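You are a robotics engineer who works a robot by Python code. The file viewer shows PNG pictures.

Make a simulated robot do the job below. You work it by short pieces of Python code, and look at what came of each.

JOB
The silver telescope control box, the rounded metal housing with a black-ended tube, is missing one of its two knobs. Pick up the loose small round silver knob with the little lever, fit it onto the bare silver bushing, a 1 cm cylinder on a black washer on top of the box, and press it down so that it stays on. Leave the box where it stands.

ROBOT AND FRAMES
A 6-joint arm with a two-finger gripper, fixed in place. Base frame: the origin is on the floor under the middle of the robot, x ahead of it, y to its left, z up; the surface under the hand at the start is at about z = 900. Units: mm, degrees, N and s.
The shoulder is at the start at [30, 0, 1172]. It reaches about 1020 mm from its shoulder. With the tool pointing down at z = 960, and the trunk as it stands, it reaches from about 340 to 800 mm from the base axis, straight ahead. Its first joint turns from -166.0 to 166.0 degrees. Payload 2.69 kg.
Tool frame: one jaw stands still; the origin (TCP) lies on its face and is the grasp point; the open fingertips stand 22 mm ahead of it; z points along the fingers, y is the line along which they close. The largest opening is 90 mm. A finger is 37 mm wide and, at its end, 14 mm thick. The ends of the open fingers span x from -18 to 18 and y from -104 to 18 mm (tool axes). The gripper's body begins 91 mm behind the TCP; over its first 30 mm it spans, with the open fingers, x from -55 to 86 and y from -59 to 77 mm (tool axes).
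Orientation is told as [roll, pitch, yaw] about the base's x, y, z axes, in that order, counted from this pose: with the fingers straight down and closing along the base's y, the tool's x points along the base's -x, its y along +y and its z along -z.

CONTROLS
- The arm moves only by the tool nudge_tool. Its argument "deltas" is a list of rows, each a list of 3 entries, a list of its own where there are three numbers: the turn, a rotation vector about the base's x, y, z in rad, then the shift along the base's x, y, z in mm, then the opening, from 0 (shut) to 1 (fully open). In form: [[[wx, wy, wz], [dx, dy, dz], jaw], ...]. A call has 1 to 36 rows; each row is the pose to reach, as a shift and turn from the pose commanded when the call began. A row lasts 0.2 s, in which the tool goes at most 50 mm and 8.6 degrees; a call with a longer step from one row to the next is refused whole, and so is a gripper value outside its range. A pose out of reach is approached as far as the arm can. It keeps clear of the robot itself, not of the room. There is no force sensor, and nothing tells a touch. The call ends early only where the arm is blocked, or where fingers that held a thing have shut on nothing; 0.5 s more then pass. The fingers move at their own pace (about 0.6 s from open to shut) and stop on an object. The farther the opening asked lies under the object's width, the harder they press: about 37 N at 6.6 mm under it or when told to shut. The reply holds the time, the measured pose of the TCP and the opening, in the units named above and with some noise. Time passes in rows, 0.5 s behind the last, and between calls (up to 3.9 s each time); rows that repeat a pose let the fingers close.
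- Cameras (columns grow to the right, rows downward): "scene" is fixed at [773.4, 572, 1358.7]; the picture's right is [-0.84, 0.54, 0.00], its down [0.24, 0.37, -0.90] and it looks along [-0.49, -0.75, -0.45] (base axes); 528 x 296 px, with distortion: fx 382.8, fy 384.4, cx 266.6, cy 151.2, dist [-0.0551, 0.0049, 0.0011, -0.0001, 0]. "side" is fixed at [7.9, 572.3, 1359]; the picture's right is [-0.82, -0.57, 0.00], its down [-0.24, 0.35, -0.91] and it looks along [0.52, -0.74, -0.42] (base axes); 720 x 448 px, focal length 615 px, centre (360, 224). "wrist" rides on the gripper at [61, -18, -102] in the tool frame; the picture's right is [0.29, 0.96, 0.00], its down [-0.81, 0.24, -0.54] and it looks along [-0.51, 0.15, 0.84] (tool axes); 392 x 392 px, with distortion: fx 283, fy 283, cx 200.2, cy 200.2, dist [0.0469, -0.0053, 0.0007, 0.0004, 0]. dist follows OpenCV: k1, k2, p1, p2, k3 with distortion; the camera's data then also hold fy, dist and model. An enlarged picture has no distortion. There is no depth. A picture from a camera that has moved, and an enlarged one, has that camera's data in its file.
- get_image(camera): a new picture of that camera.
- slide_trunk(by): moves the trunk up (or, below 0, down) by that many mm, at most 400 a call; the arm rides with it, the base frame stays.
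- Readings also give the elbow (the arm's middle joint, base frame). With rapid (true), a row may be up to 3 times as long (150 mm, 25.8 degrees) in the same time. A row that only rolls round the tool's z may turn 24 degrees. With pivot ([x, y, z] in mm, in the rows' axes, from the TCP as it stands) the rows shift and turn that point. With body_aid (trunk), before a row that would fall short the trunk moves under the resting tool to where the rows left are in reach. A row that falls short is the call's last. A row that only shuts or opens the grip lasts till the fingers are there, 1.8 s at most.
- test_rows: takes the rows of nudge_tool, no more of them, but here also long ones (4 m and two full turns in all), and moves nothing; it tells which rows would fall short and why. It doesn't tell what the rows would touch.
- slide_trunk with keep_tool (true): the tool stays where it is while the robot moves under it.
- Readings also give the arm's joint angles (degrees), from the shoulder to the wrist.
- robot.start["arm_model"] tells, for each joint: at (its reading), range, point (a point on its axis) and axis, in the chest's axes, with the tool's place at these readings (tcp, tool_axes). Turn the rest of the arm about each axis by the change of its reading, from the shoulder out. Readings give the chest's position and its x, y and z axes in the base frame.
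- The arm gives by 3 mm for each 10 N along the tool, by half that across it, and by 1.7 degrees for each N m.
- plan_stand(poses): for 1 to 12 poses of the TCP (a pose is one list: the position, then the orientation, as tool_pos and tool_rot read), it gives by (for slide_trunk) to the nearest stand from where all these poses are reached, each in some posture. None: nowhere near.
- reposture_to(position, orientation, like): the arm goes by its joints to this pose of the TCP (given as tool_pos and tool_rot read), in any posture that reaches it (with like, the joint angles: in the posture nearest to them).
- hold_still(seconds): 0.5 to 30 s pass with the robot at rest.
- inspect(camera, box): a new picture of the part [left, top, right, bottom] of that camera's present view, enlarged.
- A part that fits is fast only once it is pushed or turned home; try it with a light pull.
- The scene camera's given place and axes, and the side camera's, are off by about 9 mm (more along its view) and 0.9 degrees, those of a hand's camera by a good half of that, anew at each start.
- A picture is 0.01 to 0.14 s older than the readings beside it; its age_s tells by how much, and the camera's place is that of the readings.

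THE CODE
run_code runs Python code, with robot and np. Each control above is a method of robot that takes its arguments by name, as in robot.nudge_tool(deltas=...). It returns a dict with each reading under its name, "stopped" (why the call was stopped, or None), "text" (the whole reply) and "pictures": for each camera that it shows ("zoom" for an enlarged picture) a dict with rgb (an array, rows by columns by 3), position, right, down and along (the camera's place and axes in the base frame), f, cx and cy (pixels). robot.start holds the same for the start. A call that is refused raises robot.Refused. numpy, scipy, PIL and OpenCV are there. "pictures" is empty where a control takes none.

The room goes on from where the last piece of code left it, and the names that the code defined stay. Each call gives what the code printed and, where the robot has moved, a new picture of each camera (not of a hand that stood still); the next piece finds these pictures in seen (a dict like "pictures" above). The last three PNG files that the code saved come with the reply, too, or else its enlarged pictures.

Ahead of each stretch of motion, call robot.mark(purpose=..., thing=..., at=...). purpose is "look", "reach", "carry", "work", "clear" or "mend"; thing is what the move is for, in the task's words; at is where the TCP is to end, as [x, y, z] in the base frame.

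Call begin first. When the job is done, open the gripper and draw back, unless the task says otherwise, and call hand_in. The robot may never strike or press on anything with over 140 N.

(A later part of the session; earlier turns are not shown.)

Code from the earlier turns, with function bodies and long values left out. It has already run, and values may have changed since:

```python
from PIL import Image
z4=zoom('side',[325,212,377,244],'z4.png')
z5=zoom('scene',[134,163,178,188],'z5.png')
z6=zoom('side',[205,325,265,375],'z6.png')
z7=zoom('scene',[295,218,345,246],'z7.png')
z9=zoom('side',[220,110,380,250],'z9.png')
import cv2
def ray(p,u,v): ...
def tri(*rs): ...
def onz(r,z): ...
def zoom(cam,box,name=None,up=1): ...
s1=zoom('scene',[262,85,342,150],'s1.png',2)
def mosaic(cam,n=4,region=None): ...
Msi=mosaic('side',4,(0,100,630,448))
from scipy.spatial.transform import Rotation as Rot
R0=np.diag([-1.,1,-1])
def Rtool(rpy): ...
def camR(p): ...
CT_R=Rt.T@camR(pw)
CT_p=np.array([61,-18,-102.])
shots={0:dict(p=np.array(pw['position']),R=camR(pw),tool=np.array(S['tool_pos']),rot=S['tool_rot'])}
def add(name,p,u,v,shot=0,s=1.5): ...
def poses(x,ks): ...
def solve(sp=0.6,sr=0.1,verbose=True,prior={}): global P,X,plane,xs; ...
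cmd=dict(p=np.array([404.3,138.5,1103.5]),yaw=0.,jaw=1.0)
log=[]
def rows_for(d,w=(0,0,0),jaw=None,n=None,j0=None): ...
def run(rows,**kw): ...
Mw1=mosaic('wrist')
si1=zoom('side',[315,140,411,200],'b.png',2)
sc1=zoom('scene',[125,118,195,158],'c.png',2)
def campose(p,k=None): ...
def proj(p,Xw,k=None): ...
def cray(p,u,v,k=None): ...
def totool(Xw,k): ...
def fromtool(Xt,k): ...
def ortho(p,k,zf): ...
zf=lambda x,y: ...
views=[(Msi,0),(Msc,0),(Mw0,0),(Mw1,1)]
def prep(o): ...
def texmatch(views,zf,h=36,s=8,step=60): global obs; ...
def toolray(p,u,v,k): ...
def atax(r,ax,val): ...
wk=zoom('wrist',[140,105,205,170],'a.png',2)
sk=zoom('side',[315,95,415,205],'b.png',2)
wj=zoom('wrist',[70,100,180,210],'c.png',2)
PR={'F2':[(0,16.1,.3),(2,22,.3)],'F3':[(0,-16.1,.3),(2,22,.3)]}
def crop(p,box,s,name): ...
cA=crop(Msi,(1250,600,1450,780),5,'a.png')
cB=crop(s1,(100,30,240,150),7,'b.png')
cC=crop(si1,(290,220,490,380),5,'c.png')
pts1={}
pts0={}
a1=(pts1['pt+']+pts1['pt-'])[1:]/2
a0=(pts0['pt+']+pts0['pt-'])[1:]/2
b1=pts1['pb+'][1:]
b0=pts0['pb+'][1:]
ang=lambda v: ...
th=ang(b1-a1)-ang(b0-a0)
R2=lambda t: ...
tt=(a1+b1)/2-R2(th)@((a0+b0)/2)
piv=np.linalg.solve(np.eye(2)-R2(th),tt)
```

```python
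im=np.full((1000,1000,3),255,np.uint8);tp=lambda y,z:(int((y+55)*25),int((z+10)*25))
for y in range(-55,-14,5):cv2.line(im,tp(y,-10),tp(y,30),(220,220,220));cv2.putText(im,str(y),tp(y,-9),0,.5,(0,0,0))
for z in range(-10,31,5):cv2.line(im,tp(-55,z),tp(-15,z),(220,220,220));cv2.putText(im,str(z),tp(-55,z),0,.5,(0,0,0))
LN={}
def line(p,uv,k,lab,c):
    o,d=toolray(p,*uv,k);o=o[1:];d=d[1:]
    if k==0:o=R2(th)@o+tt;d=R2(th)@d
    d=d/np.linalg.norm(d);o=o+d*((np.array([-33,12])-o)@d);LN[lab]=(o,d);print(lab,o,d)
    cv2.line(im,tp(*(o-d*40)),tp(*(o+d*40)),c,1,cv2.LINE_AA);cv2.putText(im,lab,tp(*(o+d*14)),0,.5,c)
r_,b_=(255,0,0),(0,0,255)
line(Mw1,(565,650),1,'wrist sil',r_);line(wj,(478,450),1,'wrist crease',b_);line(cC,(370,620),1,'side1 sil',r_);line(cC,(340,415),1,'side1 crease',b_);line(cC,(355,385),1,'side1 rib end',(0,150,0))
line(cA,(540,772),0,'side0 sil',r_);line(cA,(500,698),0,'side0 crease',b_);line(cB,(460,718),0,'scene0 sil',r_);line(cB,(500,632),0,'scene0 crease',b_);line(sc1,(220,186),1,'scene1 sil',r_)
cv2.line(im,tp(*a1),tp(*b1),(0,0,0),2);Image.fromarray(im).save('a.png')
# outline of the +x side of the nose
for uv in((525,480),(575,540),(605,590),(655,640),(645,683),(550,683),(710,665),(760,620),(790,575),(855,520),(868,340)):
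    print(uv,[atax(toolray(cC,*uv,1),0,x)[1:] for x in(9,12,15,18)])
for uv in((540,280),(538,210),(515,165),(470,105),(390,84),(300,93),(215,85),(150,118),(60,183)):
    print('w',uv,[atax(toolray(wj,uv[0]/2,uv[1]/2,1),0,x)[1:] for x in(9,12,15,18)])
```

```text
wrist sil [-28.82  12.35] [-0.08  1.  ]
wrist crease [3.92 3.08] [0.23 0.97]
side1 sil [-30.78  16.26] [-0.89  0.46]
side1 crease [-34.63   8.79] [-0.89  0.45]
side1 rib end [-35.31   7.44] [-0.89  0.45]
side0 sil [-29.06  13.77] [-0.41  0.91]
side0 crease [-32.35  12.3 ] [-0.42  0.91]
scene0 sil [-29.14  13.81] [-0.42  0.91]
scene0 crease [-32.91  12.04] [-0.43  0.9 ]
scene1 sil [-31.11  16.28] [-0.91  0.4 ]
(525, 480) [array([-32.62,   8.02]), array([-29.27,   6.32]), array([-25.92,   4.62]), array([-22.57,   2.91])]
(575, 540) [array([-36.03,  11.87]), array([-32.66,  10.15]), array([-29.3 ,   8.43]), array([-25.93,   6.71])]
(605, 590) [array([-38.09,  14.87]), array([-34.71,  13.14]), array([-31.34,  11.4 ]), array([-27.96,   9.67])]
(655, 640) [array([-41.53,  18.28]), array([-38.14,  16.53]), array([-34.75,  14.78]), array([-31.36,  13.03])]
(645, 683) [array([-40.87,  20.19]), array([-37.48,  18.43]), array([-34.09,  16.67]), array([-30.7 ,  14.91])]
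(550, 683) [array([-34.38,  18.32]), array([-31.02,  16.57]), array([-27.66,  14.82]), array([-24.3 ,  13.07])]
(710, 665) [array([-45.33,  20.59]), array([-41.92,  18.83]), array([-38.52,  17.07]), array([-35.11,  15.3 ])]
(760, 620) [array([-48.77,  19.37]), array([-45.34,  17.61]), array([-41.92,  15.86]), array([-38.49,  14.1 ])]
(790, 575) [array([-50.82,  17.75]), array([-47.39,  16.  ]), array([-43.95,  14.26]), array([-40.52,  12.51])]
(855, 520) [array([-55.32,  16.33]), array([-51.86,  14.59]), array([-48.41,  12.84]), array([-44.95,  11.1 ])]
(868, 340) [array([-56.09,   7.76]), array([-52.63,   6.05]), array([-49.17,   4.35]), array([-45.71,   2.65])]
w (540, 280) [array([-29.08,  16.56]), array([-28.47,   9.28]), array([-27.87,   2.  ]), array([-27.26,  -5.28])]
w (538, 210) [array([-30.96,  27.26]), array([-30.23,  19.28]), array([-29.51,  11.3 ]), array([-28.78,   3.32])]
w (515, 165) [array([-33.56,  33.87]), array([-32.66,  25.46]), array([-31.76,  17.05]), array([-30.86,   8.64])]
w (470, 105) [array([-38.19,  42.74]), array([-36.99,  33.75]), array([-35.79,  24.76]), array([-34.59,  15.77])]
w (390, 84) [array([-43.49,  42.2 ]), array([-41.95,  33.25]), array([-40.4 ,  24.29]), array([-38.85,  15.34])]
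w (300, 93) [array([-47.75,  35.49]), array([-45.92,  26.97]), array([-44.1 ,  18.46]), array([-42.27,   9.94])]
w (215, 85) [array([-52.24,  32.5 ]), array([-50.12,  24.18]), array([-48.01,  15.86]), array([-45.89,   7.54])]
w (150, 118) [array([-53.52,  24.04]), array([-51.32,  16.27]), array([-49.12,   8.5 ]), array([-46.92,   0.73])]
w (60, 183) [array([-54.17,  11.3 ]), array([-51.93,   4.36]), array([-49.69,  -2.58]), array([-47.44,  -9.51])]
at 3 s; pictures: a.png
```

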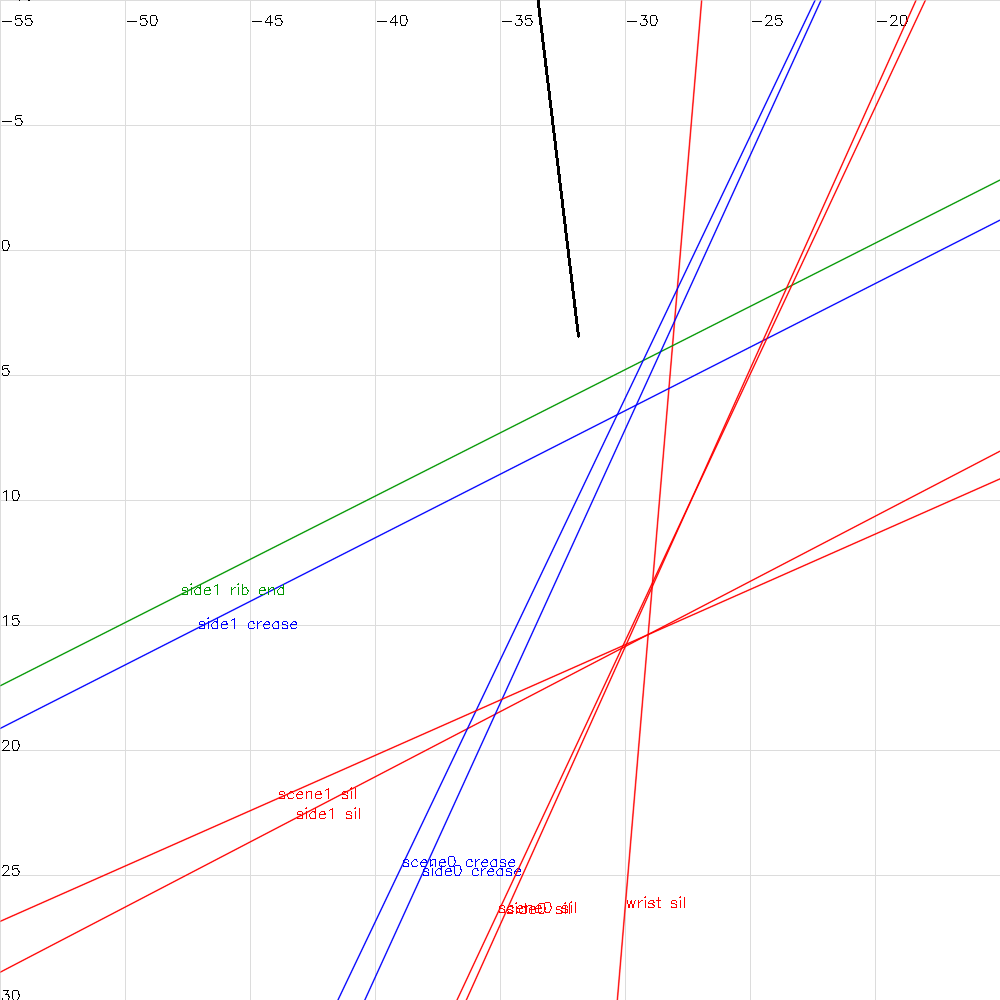

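```python
def circ(c,r,n=(0,0,1),N=48):
    n=np.array(n,float);n/=np.linalg.norm(n);a=np.cross(n,[0,1,0]);a/=np.linalg.norm(a);b=np.cross(n,a)
    t=np.linspace(0,2*np.pi,N,endpoint=False)[:,None];return np.array(c)+r*(np.cos(t)*a+np.sin(t)*b)
def overlay(p,k,sets,ctr=None,half=20,size=700,gain=1):
    if ctr is None: ctr=sets[0][0].mean(0)
    o,R=campose(p,k);c=proj(p,ctr,k);h=half*p['f']/((ctr-o)@R[:,2]);s=size/(2*h)
    M=np.array([[s,0,size/2-.5-s*(c[0]-.5)],[0,s,size/2-.5-s*(c[1]-.5)]])
    im=cv2.warpAffine(p['rgb'],M,(size,size),flags=cv2.INTER_CUBIC)
    if gain!=1: im=(255*(im/255.)**(1/gain)).astype(np.uint8)
    q=dict(p,f=p['f']*s,cx=size/2+s*(p['cx']-c[0]),cy=size/2+s*(p['cy']-c[1]))
    for pts,col in sets:
        for uv in proj(q,pts,k): cv2.circle(im,(int((uv[0]-.5)*16),int((uv[1]-.5)*16)),20,col,-1,cv2.LINE_AA,4)
    q['rgb']=im;return q
def show(qs,name='a.png'): Image.fromarray(np.hstack([q['rgb'] for q in qs])).save(name)
K=X['knob'].copy()
sets=[(circ(K,8.1),(255,0,0)),(circ(K-[0,0,8],8.5),(0,200,0))]
show([overlay(wk,1,sets,half=15,size=600),overlay(z4,0,sets,half=15,size=600),overlay(z5,0,sets,half=15,size=600)])
B=X['bush'].copy()
sets=[(circ(B,5),(255,0,0)),(circ(B-[0,0,7],5),(0,200,0)),(circ(B-[0,0,8.3],6.7),(0,100,255))]
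show([overlay(z6,0,sets,half=15),overlay(z7,0,sets,half=15)],'b.png')
```

```text
at 3 s; pictures: a.png, b.png
```

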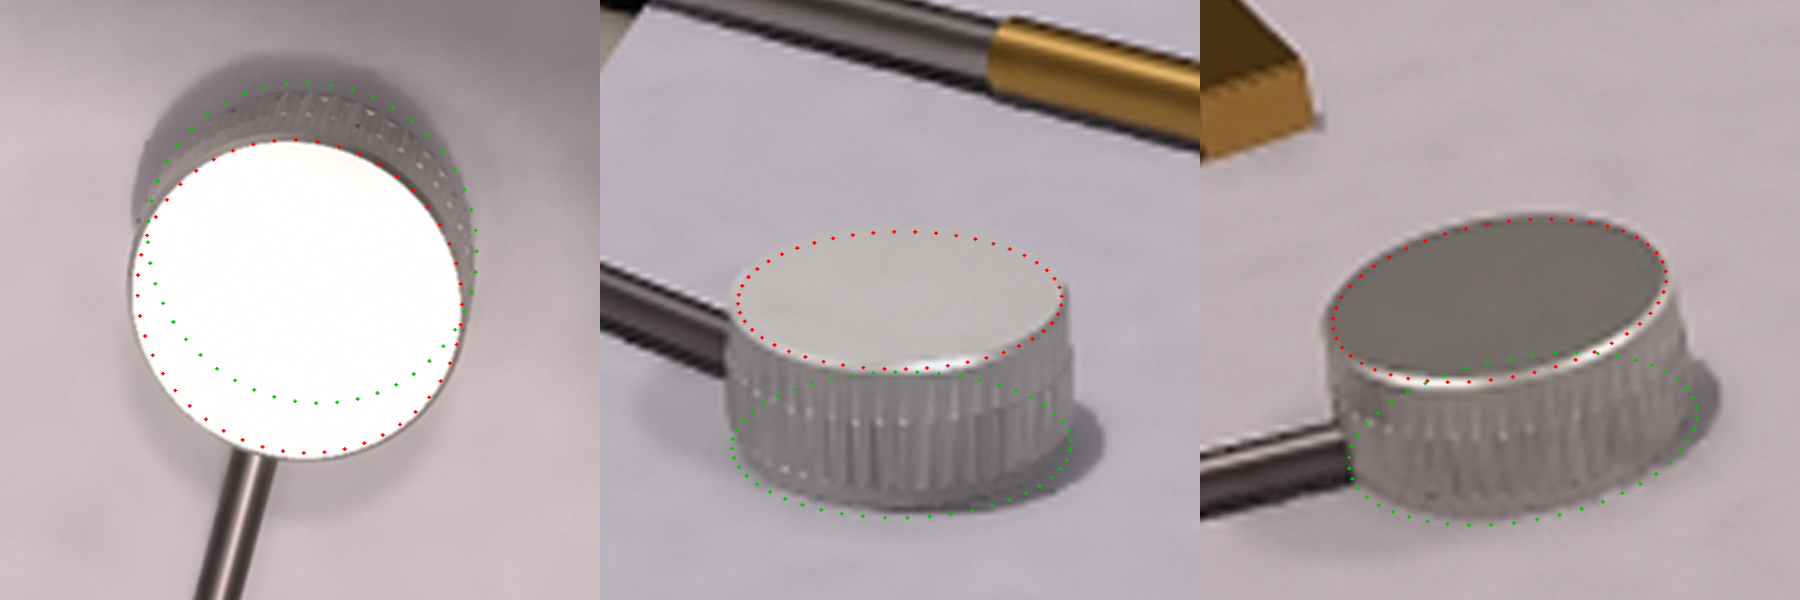

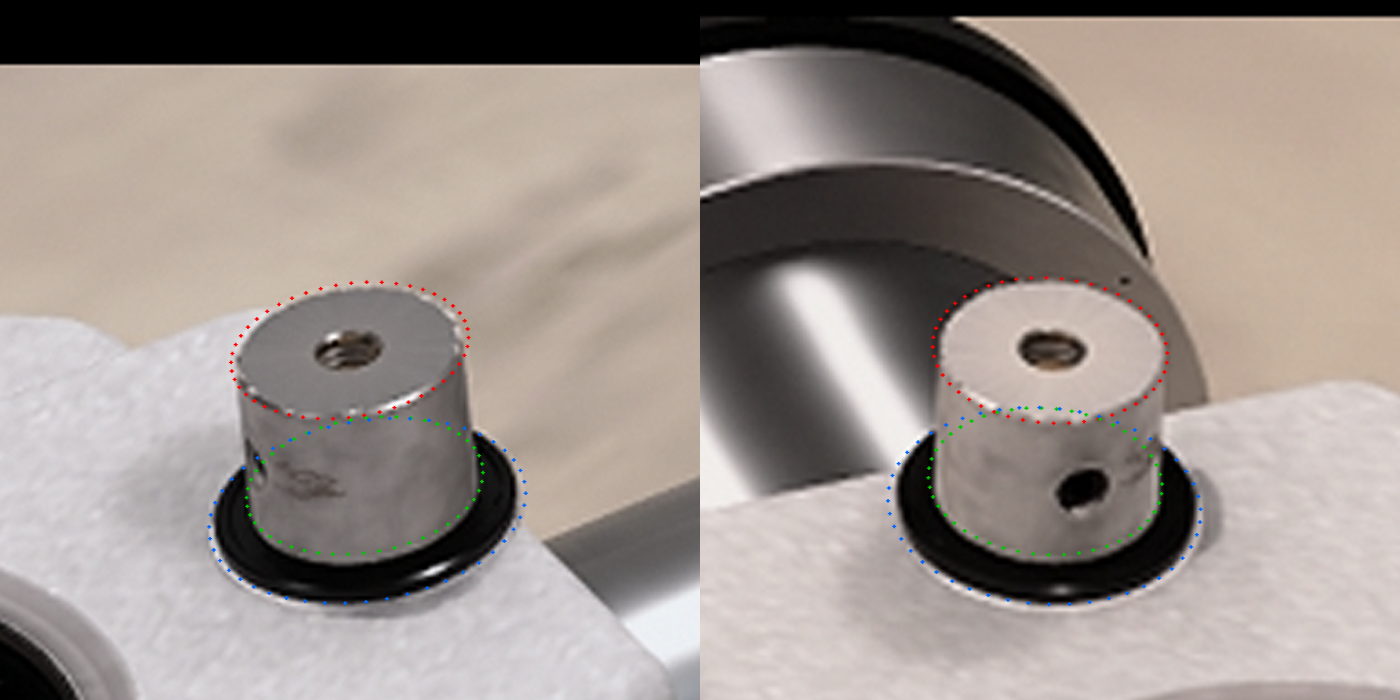

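```python
cmd['R']=Rtool([0,0,-8])
def run(rows,**kw):
    r=robot.nudge_tool(deltas=rows,**kw)
    cmd['p']=cmd['p']+np.array(rows[-1][1]);cmd['R']=Rot.from_rotvec(rows[-1][0]).as_matrix()@cmd['R'];cmd['jaw']=rows[-1][2]
    print(r['text']);print('stopped',r['stopped'],'cmd',cmd['p'],Rot.from_matrix(cmd['R']@R0).as_euler('xyz',degrees=True),cmd['jaw']*90)
    p=robot.get_image(camera='wrist')['pictures']['wrist']
    k=max(shots)+1;shots[k]=dict(p=np.array(p['position']),R=camR(p),tool=np.array(r['tool_pos']),rot=r['tool_rot'],cmd=cmd['p'].copy())
    Q=shots[k]['R']@CT_R.T;print('shot',k,'tcp by cam',shots[k]['p']-Q@CT_p,Rot.from_matrix(Q@R0).as_euler('xyz',degrees=True))
    log.append(r);return r
def rv(Rn): return Rot.from_matrix(Rn@cmd['R'].T).as_rotvec()
Rg=Rtool([16,0,-8]);ey=Rtool([0,0,-8])[:,1]
tip=np.r_[K[:2],900.8]+ey*(8.6+0.8+7.2*np.tan(np.radians(16)))
G=tip-Rg@[0,0.3,22];print('grasp tcp',G)
off=cmd['p']-P['tool',1][0];print(off)
tgt=G+[0,0,14]+off
rows=rows_for(tgt-cmd['p'],rv(Rg),jaw=19/90,n=6)
print(robot.test_rows(deltas=rows)['text'])
robot.mark(purpose='reach',thing='loose small round silver knob',at=tgt.tolist())
r=run(rows)
Mw2=mosaic('wrist');Image.fromarray(Mw2['rgb']).save('a.png')
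si2=zoom('side',[305,188,401,248],'b.png',2)
sc2=zoom('scene',[120,146,190,186],'c.png',2)
```

```text
grasp tcp [ 571.83 -206.74  921.87]
[ 0.59  1.26 -0.7 ]
every row is in reach
t: 5.7
tool_pos: [572.2, -205.5, 936.7]
tool_rot: [15.8, -0.1, -8.0]
opening: 18.3
joint angles: [27.0, 45.9, 0.0, 93.3, 20.6, 47.8, -33.8]
elbow: [312.8, -146.6, 1425.7]
joints allow a turn about the tool's z of: [200.0, -140.0]
trunk travel left (down, up): [-240.0, 300.0]
chest position: [3.5, -1.4, 1170.3]
chest axes: [[1.0, 0.0, -0.0032], [0.0, 1.0, 0.0014], [0.0032, -0.0014, 1.0]]
stopped None cmd [ 572.43 -205.48  935.16] [16.  0. -8.] 19.0
shot 2 tcp by cam [ 571.66 -207.12  937.39] [15.99  0.01 -8.08]
at 6 s; pictures: scene, wrist, side, a.png, b.png, c.png
```

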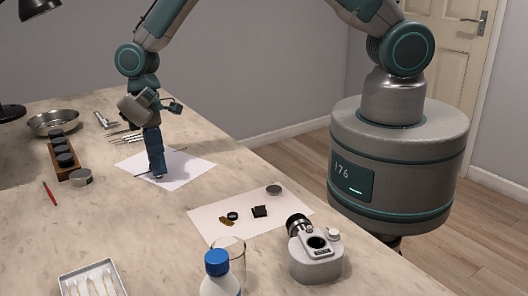

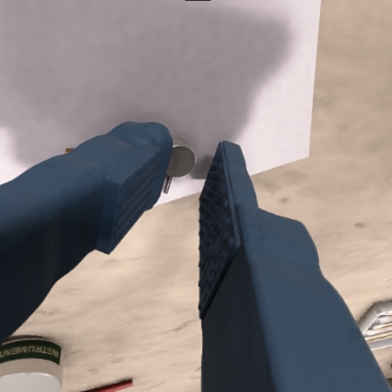

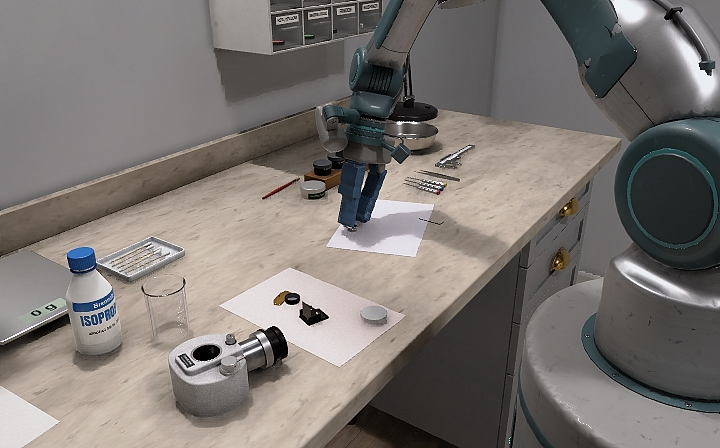

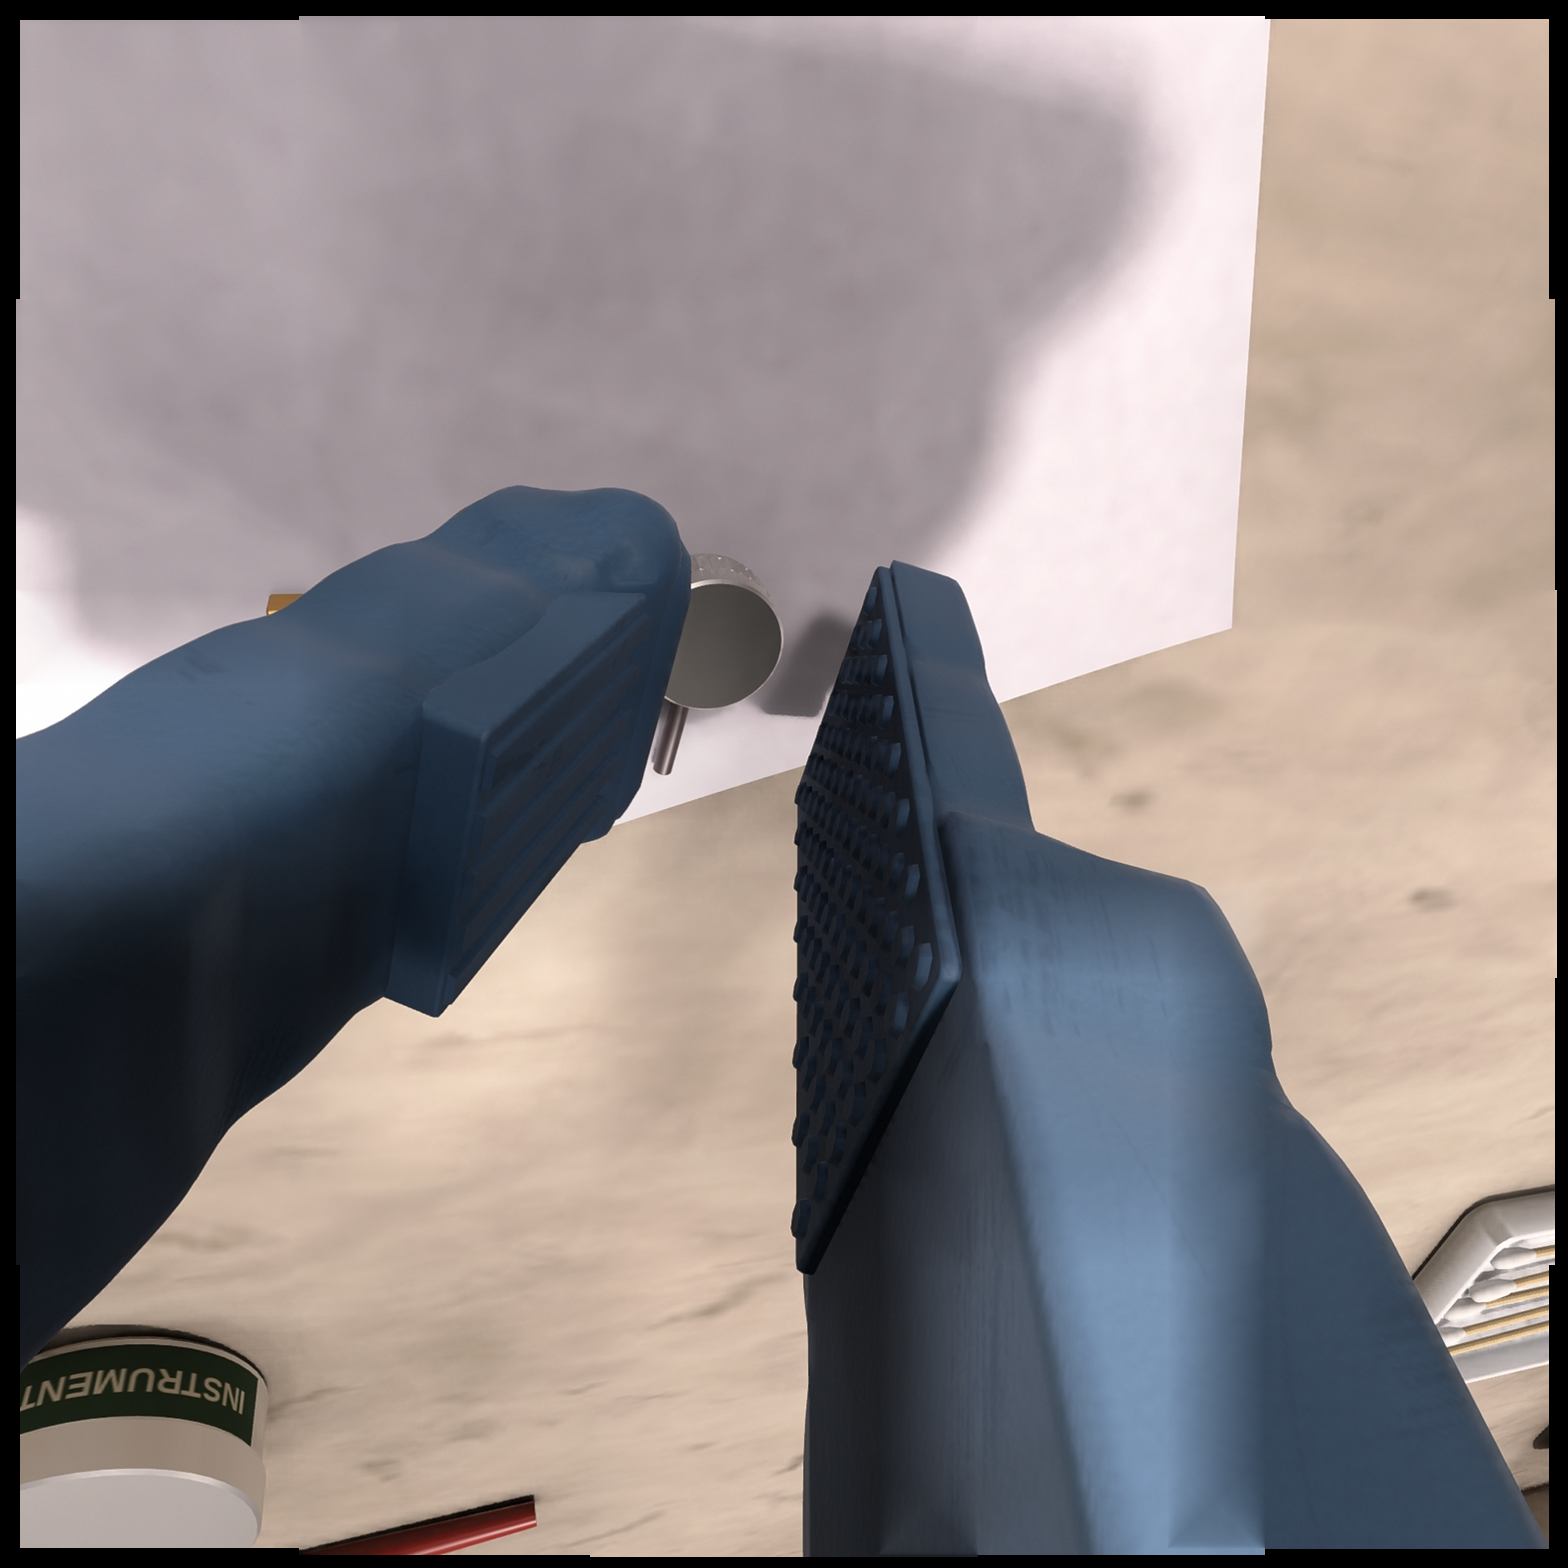

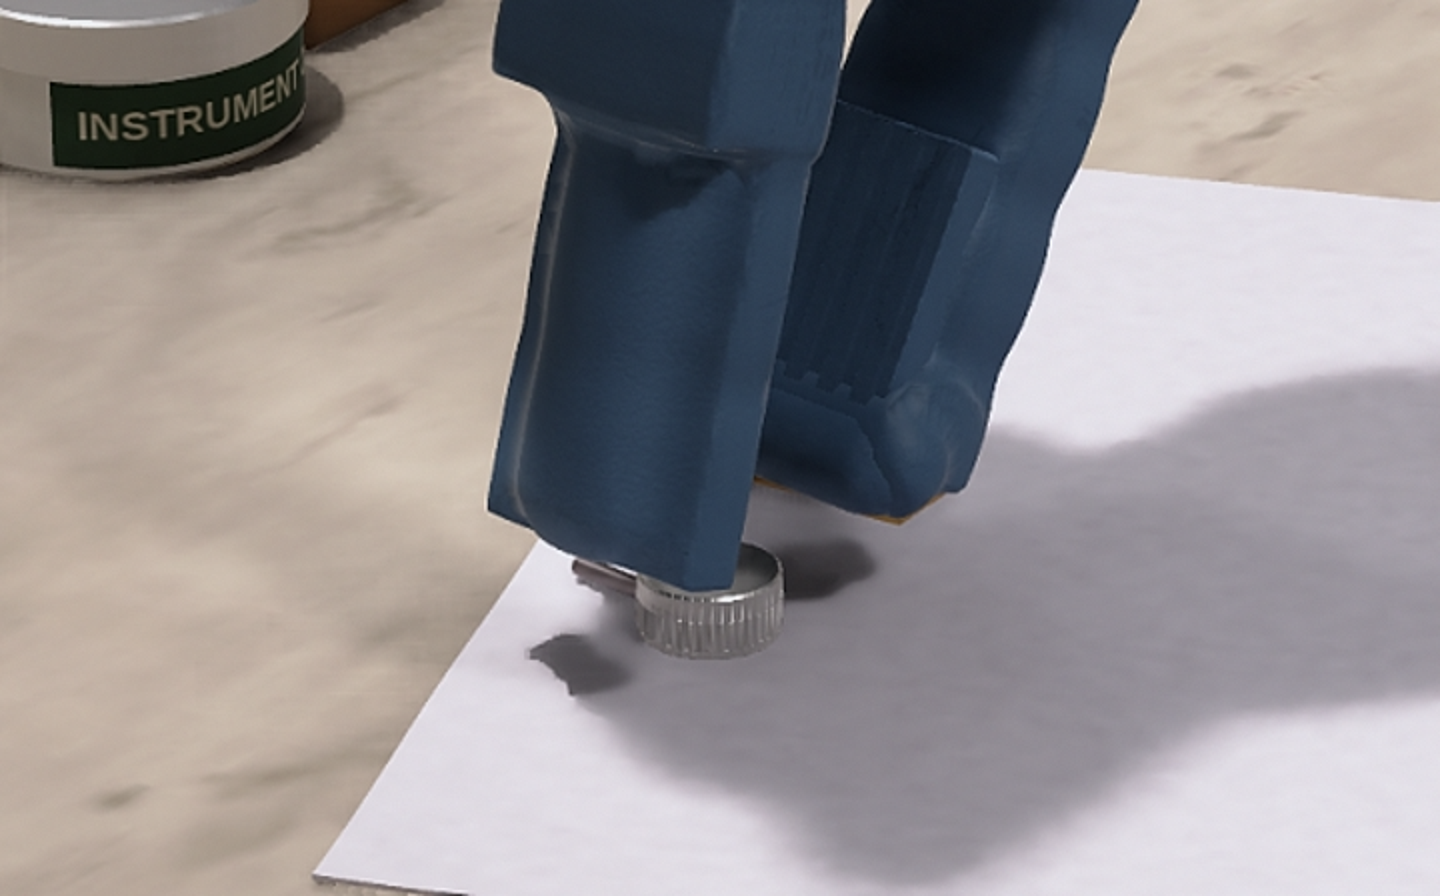

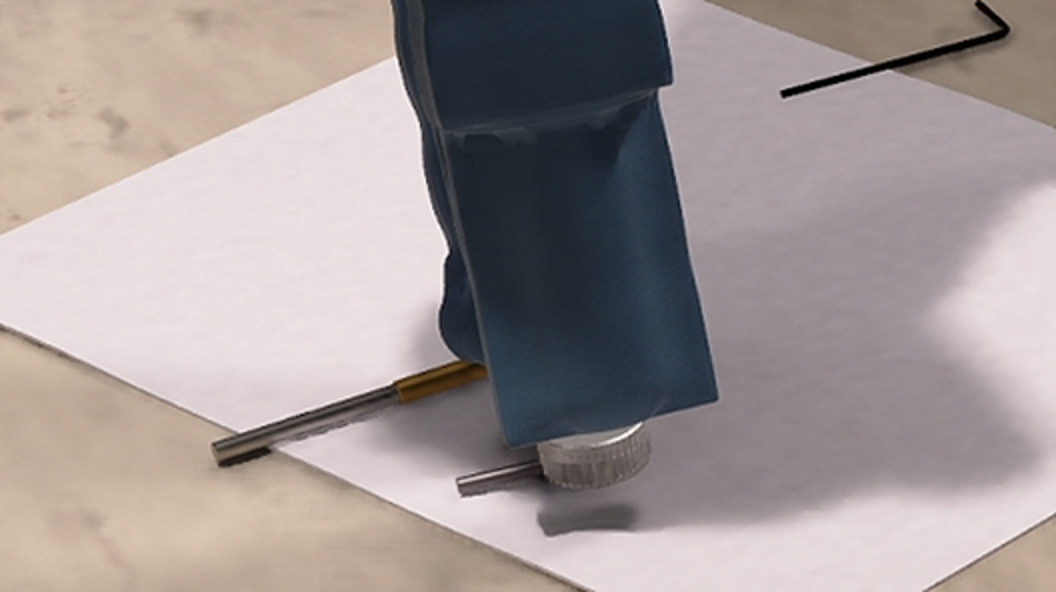

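```python
add('lev',Mw2,662,771,2,s=3);add('pB2',Mw2,1232.5,628.5,2)
add('F1',si2,731/2,590/2,2,s=2);add('F2',si2,684/2,589/2,2,s=2);add('F3',si2,488/2,511/2,2,s=3)
add('F2',sc2,718/2,400/2,2,s=2);add('F3',sc2,507/2,447/2,2,s=2)
def rimfit(p,k,uvs,z):
    Q=np.array([onz(cray(p,*uv,k),z) for uv in uvs])[:,:2]
    s=np.linalg.lstsq(np.c_[2*Q,np.ones(len(Q))],(Q**2).sum(1),rcond=None)[0];return np.r_[s[:2],z],np.sqrt(s[2]+s[0]**2+s[1]**2)
solve(prior=PR,sr=0.15,verbose=False)
zf=lambda x,y:900+plane[0]+plane[1]*(x-500)+plane[2]*y
views.append((Mw2,2));texmatch(views,zf);solve(prior=PR,sr=0.15)
wk2=zoom('wrist',[150,125,215,190])
K=X['knob'].copy();sets=[(circ(K,8.25),(255,0,0)),(circ(K-[0,0,7.5],8.6),(0,200,0))]
show([overlay(wk2,2,sets,half=15,size=600),overlay(si2,0,sets,half=15,size=600),overlay(sc2,0,sets,half=15,size=600)])
cD=crop(si2,(360,150,520,290),6,'b.png')
for n,a,b in(('pt+',(483,738),(972,150)),('pb+',(645,595),(887,400))):
    Xw,e=tri(cray(Mw2,*a,2),cray(si2,b[0]/2,b[1]/2));print(n,totool(Xw,2),e)
```

```text
matches [234 232  69  38  14]
it 13 n 653 rms 0.17308336403613536
scene [-4.46  9.37 -6.19 -0.12  0.09  1.36] 
side [  0.76  -1.32 -10.44   0.03  -0.08   0.16] 
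wrist [-4.53  0.25  8.38  0.08  0.   -0.2 ] sd [1.8  0.6  0.5  0.13 0.12 0.13] 
plane 899.6574323272489 0.5226734132017041 [ 0.92 -0.99]
shot 0 [-0.03 -0.32  0.39  0.02  0.01 -0.15] tool [ 404.29  138.98 1104.09] read [ 403.8  137.5 1102.9]
shot 1 [ 0.22 -0.25 -0.18 -0.05 -0.    0.21] tool [ 559.67 -191.74 1000.83] read [ 559.3 -191.6 1000.1]
shot 2 [-0.26  0.49 -0.15  0.03  0.01 -0.01] tool [ 571.4  -206.63  937.24] read [ 572.2 -205.5  936.7]
F1 [16.3   1.11 22.27] [0.13 0.04 0.14 0.32]
F2 [16.18  8.34 22.04] [0.84 0.11 0.17 0.77 0.34 1.48 0.18]
F3 [-16.11   8.47  21.94] [0.21 0.57 0.17 0.23 0.04 0.58]
L1 [452.43 242.18 952.18] [0.26 0.49 0.5 ]
L2 [455.54 250.24 951.05] [0.78 1.45 1.73]
L3 [480.56 242.49 951.16] [0.38 0.66 0.3 ]
L4 [477.43 234.09 951.83] [0.98 0.78 1.35]
bush [450.96 191.01 960.14] [0.25 0.31]
k2 [423.4  220.35 956.37] [0.85 0.43 0.08]
knob [ 571.12 -213.6   908.34] [0.44 0.63 0.29]
lev [ 592.63 -216.67  902.25] [0.08 0.62 0.18 0.5 ]
lev2 [420.41 199.26 950.52] [0.83 0.62 1.04]
pA1 [362.77 105.27 900.74] [0.6  0.78 1.23]
pA2 [582.48  91.25 899.97] [0.5  0.54]
pA3 [573.61 -48.26 900.65] [0.85 0.63 0.55]
pA4 [354.06 -33.53 901.6 ] [0.03 0.03]
pB1 [ 430.58 -190.23  899.54] [0.17 0.14]
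pB2 [ 570.78 -136.63  900.93] [0.86 0.56 0.22 0.28]
pB3 [ 646.97 -343.06  900.46] [0.41 0.41]
pB4 [ 506.67 -394.42  901.2 ] [0.33 0.29]
pC [553.91 347.11 899.58] [0.04 0.03]
pt+ [ 13.17 -30.63 -28.51] [0.16 0.16]
pb+ [ 13.66 -23.21   1.23] [0.03 0.03]
at 6 s; pictures: a.png, b.png
```

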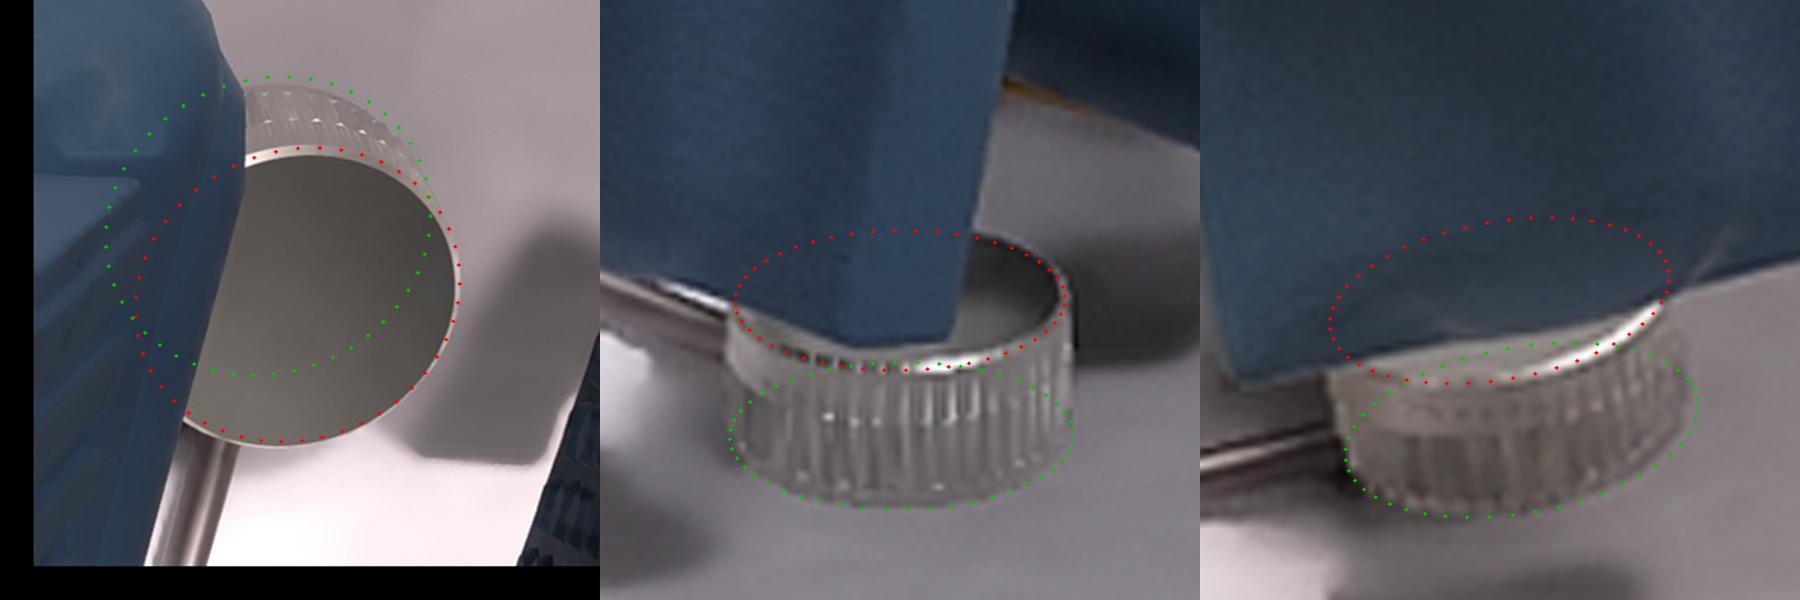

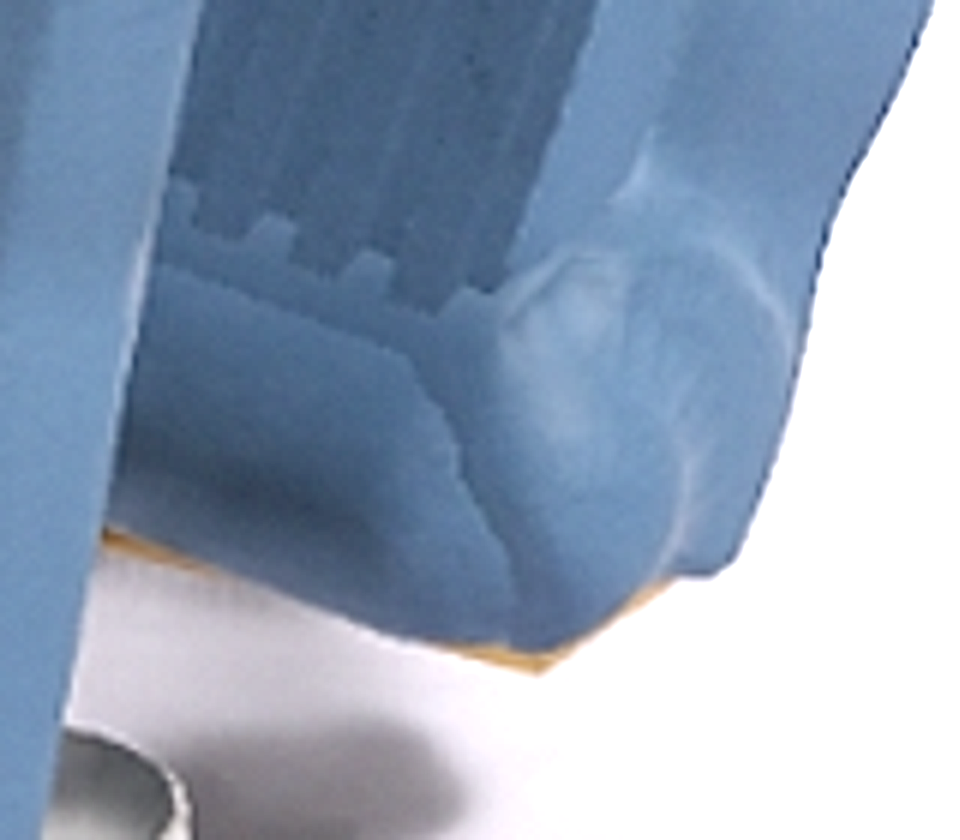

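```python
PR={'F2':[(0,16.1,.1),(1,9.3,.1),(2,22,.1)],'F3':[(0,-16.1,.1),(1,9.3,.1),(2,22,.1)]}
solve(prior=PR,sr=0.15,verbose=False);K=X['knob'].copy();print(K,P['tool',2][0],Rot.from_matrix(P['tool',2][1]@R0).as_euler('xyz',degrees=True))
def padpts(Mw,si,k,L):
    return [totool(tri(cray(Mw,*a,k),cray(si,b[0]/2,b[1]/2))[0],k)[1:] for a,b in L]
pd={1:padpts(Mw1,si1,1,[((398,700),(840,338)),((541,554),(815,605))]),2:padpts(Mw2,si2,2,[((483,738),(972,150)),((645,595),(887,400))])}
pd[0]=[totool(tri(cray(cA,497,337),cray(cB,864,176))[0],0)[1:],atax(toolray(cA,692,692,0),0,13.6)[1:]]
th=ang(pd[1][1]-pd[1][0])-ang(pd[0][1]-pd[0][0]);tt=np.mean(pd[1],0)-R2(th)@np.mean(pd[0],0);piv=np.linalg.solve(np.eye(2)-R2(th),tt)
ja={k:ang(pd[k][1]-piv) for k in pd};print(piv,{k:(np.degrees(ja[k]),np.linalg.norm(pd[k][1]-piv)) for k in pd})
def sec(yz,k=2):
    w=fromtool([0,*yz],k);return np.array([(w-K)@ey,w[2]-(K[2]-7.5)])
im=np.full((900,1250,3),255,np.uint8);tp=lambda y,h:(int((y+30)*25),int((33-h)*25))
for y in range(-30,21,5):cv2.line(im,tp(y,-3),tp(y,33),(220,220,220));cv2.putText(im,str(y),tp(y,32),0,.5,(0,0,0))
for z in range(0,31,5):cv2.line(im,tp(-30,z),tp(20,z),(220,220,220));cv2.putText(im,str(z),tp(-30,z),0,.5,(0,0,0))
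A=[];bb=[]
for p,uv,k in((Mw1,(565,650),1),(Mw2,(666,690),2),(cC,(370,620),1),(cA,(540,772),0),(cB,(460,718),0),(sc1,(220,186),1),(cD,(230,575),2),(sc2,(241,182),2)):
    o,d=toolray(p,*uv,k);Q=R2(ja[2]-ja[k]);o=Q@(o[1:]-piv)+piv;d=Q@d[1:];d/=np.linalg.norm(d);o=o+d*((np.array([-23,10])-o)@d)
    a,b=sec(o-d*14),sec(o+d*14);cv2.line(im,tp(*a),tp(*b),(255,0,0),1,cv2.LINE_AA)
    n=np.array([d[1],-d[0]])
    if p is not sc1 and p is not sc2:A.append([*n,1]);bb.append(n@o)
s=np.linalg.lstsq(np.array(A),np.array(bb),rcond=None)[0];print('nose',s,np.array(A)@s-bb,sec(s[:2]));nose=s
cv2.circle(im,tp(*sec(s[:2])),int(s[2]*25),(0,0,255),1)
cv2.polylines(im,[np.array([tp(*sec(q)) for q in((0.1,0),(0.1,22),(9.3,22),(9.3,0))])],False,(0,0,0),2)
cv2.rectangle(im,tp(-8.6,7.5),tp(8.6,0),(0,120,0),2);Image.fromarray(im).save('a.png')
print('tip',sec((0.1,22)),'knob in tool',totool(K,2))
for a,b in(((517,486),(735,565)),((612,488),(625,612)),((662,510),(560,648))):
    Xw,e=tri(cray(Mw2,*a,2),cray(cD,*b));print(totool(Xw,2),e,sec(totool(Xw,2)[1:]))
```

```text
[ 571.27 -212.69  908.46] [ 571.38 -206.59  937.11] [16.01  0.02 -8.09]
[-48.58 -80.82] {1: (np.float64(79.00087164233219), np.float64(85.87674081852373)), 2: (np.float64(72.23545270924879), np.float64(86.16796539832055)), 0: (np.float64(118.99763249338629), np.float64(86.14855594739731))}
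nose [-25.16   9.     6.96] [ 0.14 -0.06  0.16 -0.1  -0.06 -0.09] [-15.65  20.56]
tip [12.22 15.03] knob in tool [ -0.76 -13.72  25.87]
[ 16.2  -36.59  11.86] [0.08 0.08] [-25.85  14.66]
[ 18.26 -27.94  12.81] [0.15 0.15] [-17.27  16.13]
[ 18.02 -23.36  13.72] [0.72 0.72] [-12.62  16.52]
at 6 s; pictures: a.png
```

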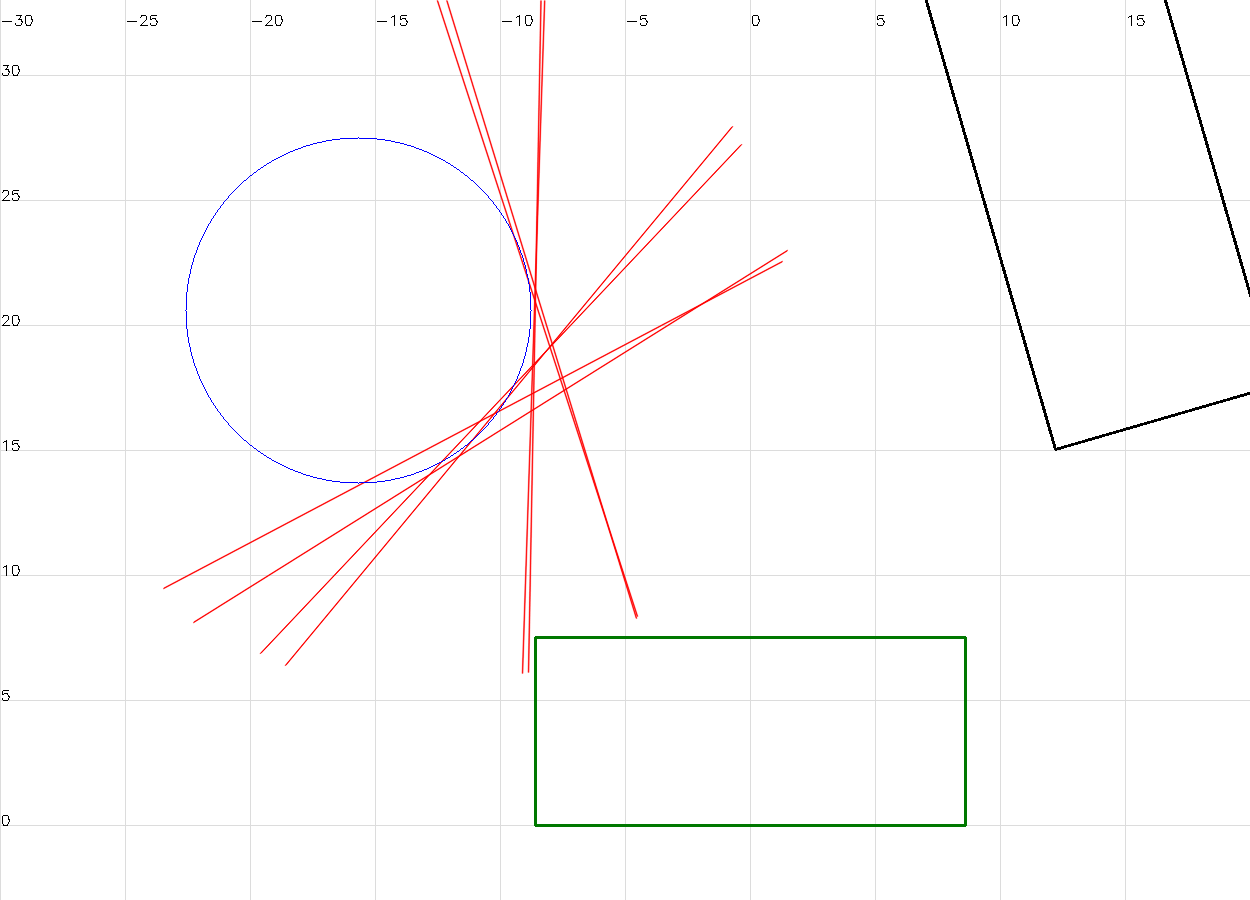

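```python
ex=-Rtool([0,0,-8])[:,0]
d=-1.1*ey+0.7*ex+np.array([0,0,-13.9])
rows=[[[0,0,0],(np.r_[d[:2]*a,d[2]*b]).tolist(),cmd['jaw']] for a,b in((.6,.2),(1,.55),(1,.85),(1,1))]
robot.mark(purpose='reach',thing='loose small round silver knob',at=(cmd['p']+d).tolist())
r=run(rows)
wk3=zoom('wrist',[145,125,235,215],'a.png',2)
si3=zoom('side',[305,188,401,248],'b.png',2)
sc3=zoom('scene',[120,146,190,186],'c.png',2)
```

```text
t: 6.8
tool_pos: [574.3, -208.3, 922.8]
tool_rot: [15.9, 0.0, -8.0]
opening: 17.5
joint angles: [27.1, 47.4, 0.0, 92.9, 20.9, 46.8, -34.5]
elbow: [320.9, -144.6, 1415.7]
joints allow a turn about the tool's z of: [200.0, -130.0]
trunk travel left (down, up): [-240.0, 300.0]
chest position: [3.5, -1.9, 1170.3]
chest axes: [[1.0, 0.0, -0.0033], [0.0, 1.0, 0.0015], [0.0033, -0.0015, 1.0]]
stopped None cmd [ 572.97 -206.67  921.26] [16.  0. -8.] 19.0
shot 3 tcp by cam [ 572.54 -208.03  923.15] [15.96  0.03 -7.97]
at 7 s; pictures: scene, wrist, side, a.png, b.png, c.png
```

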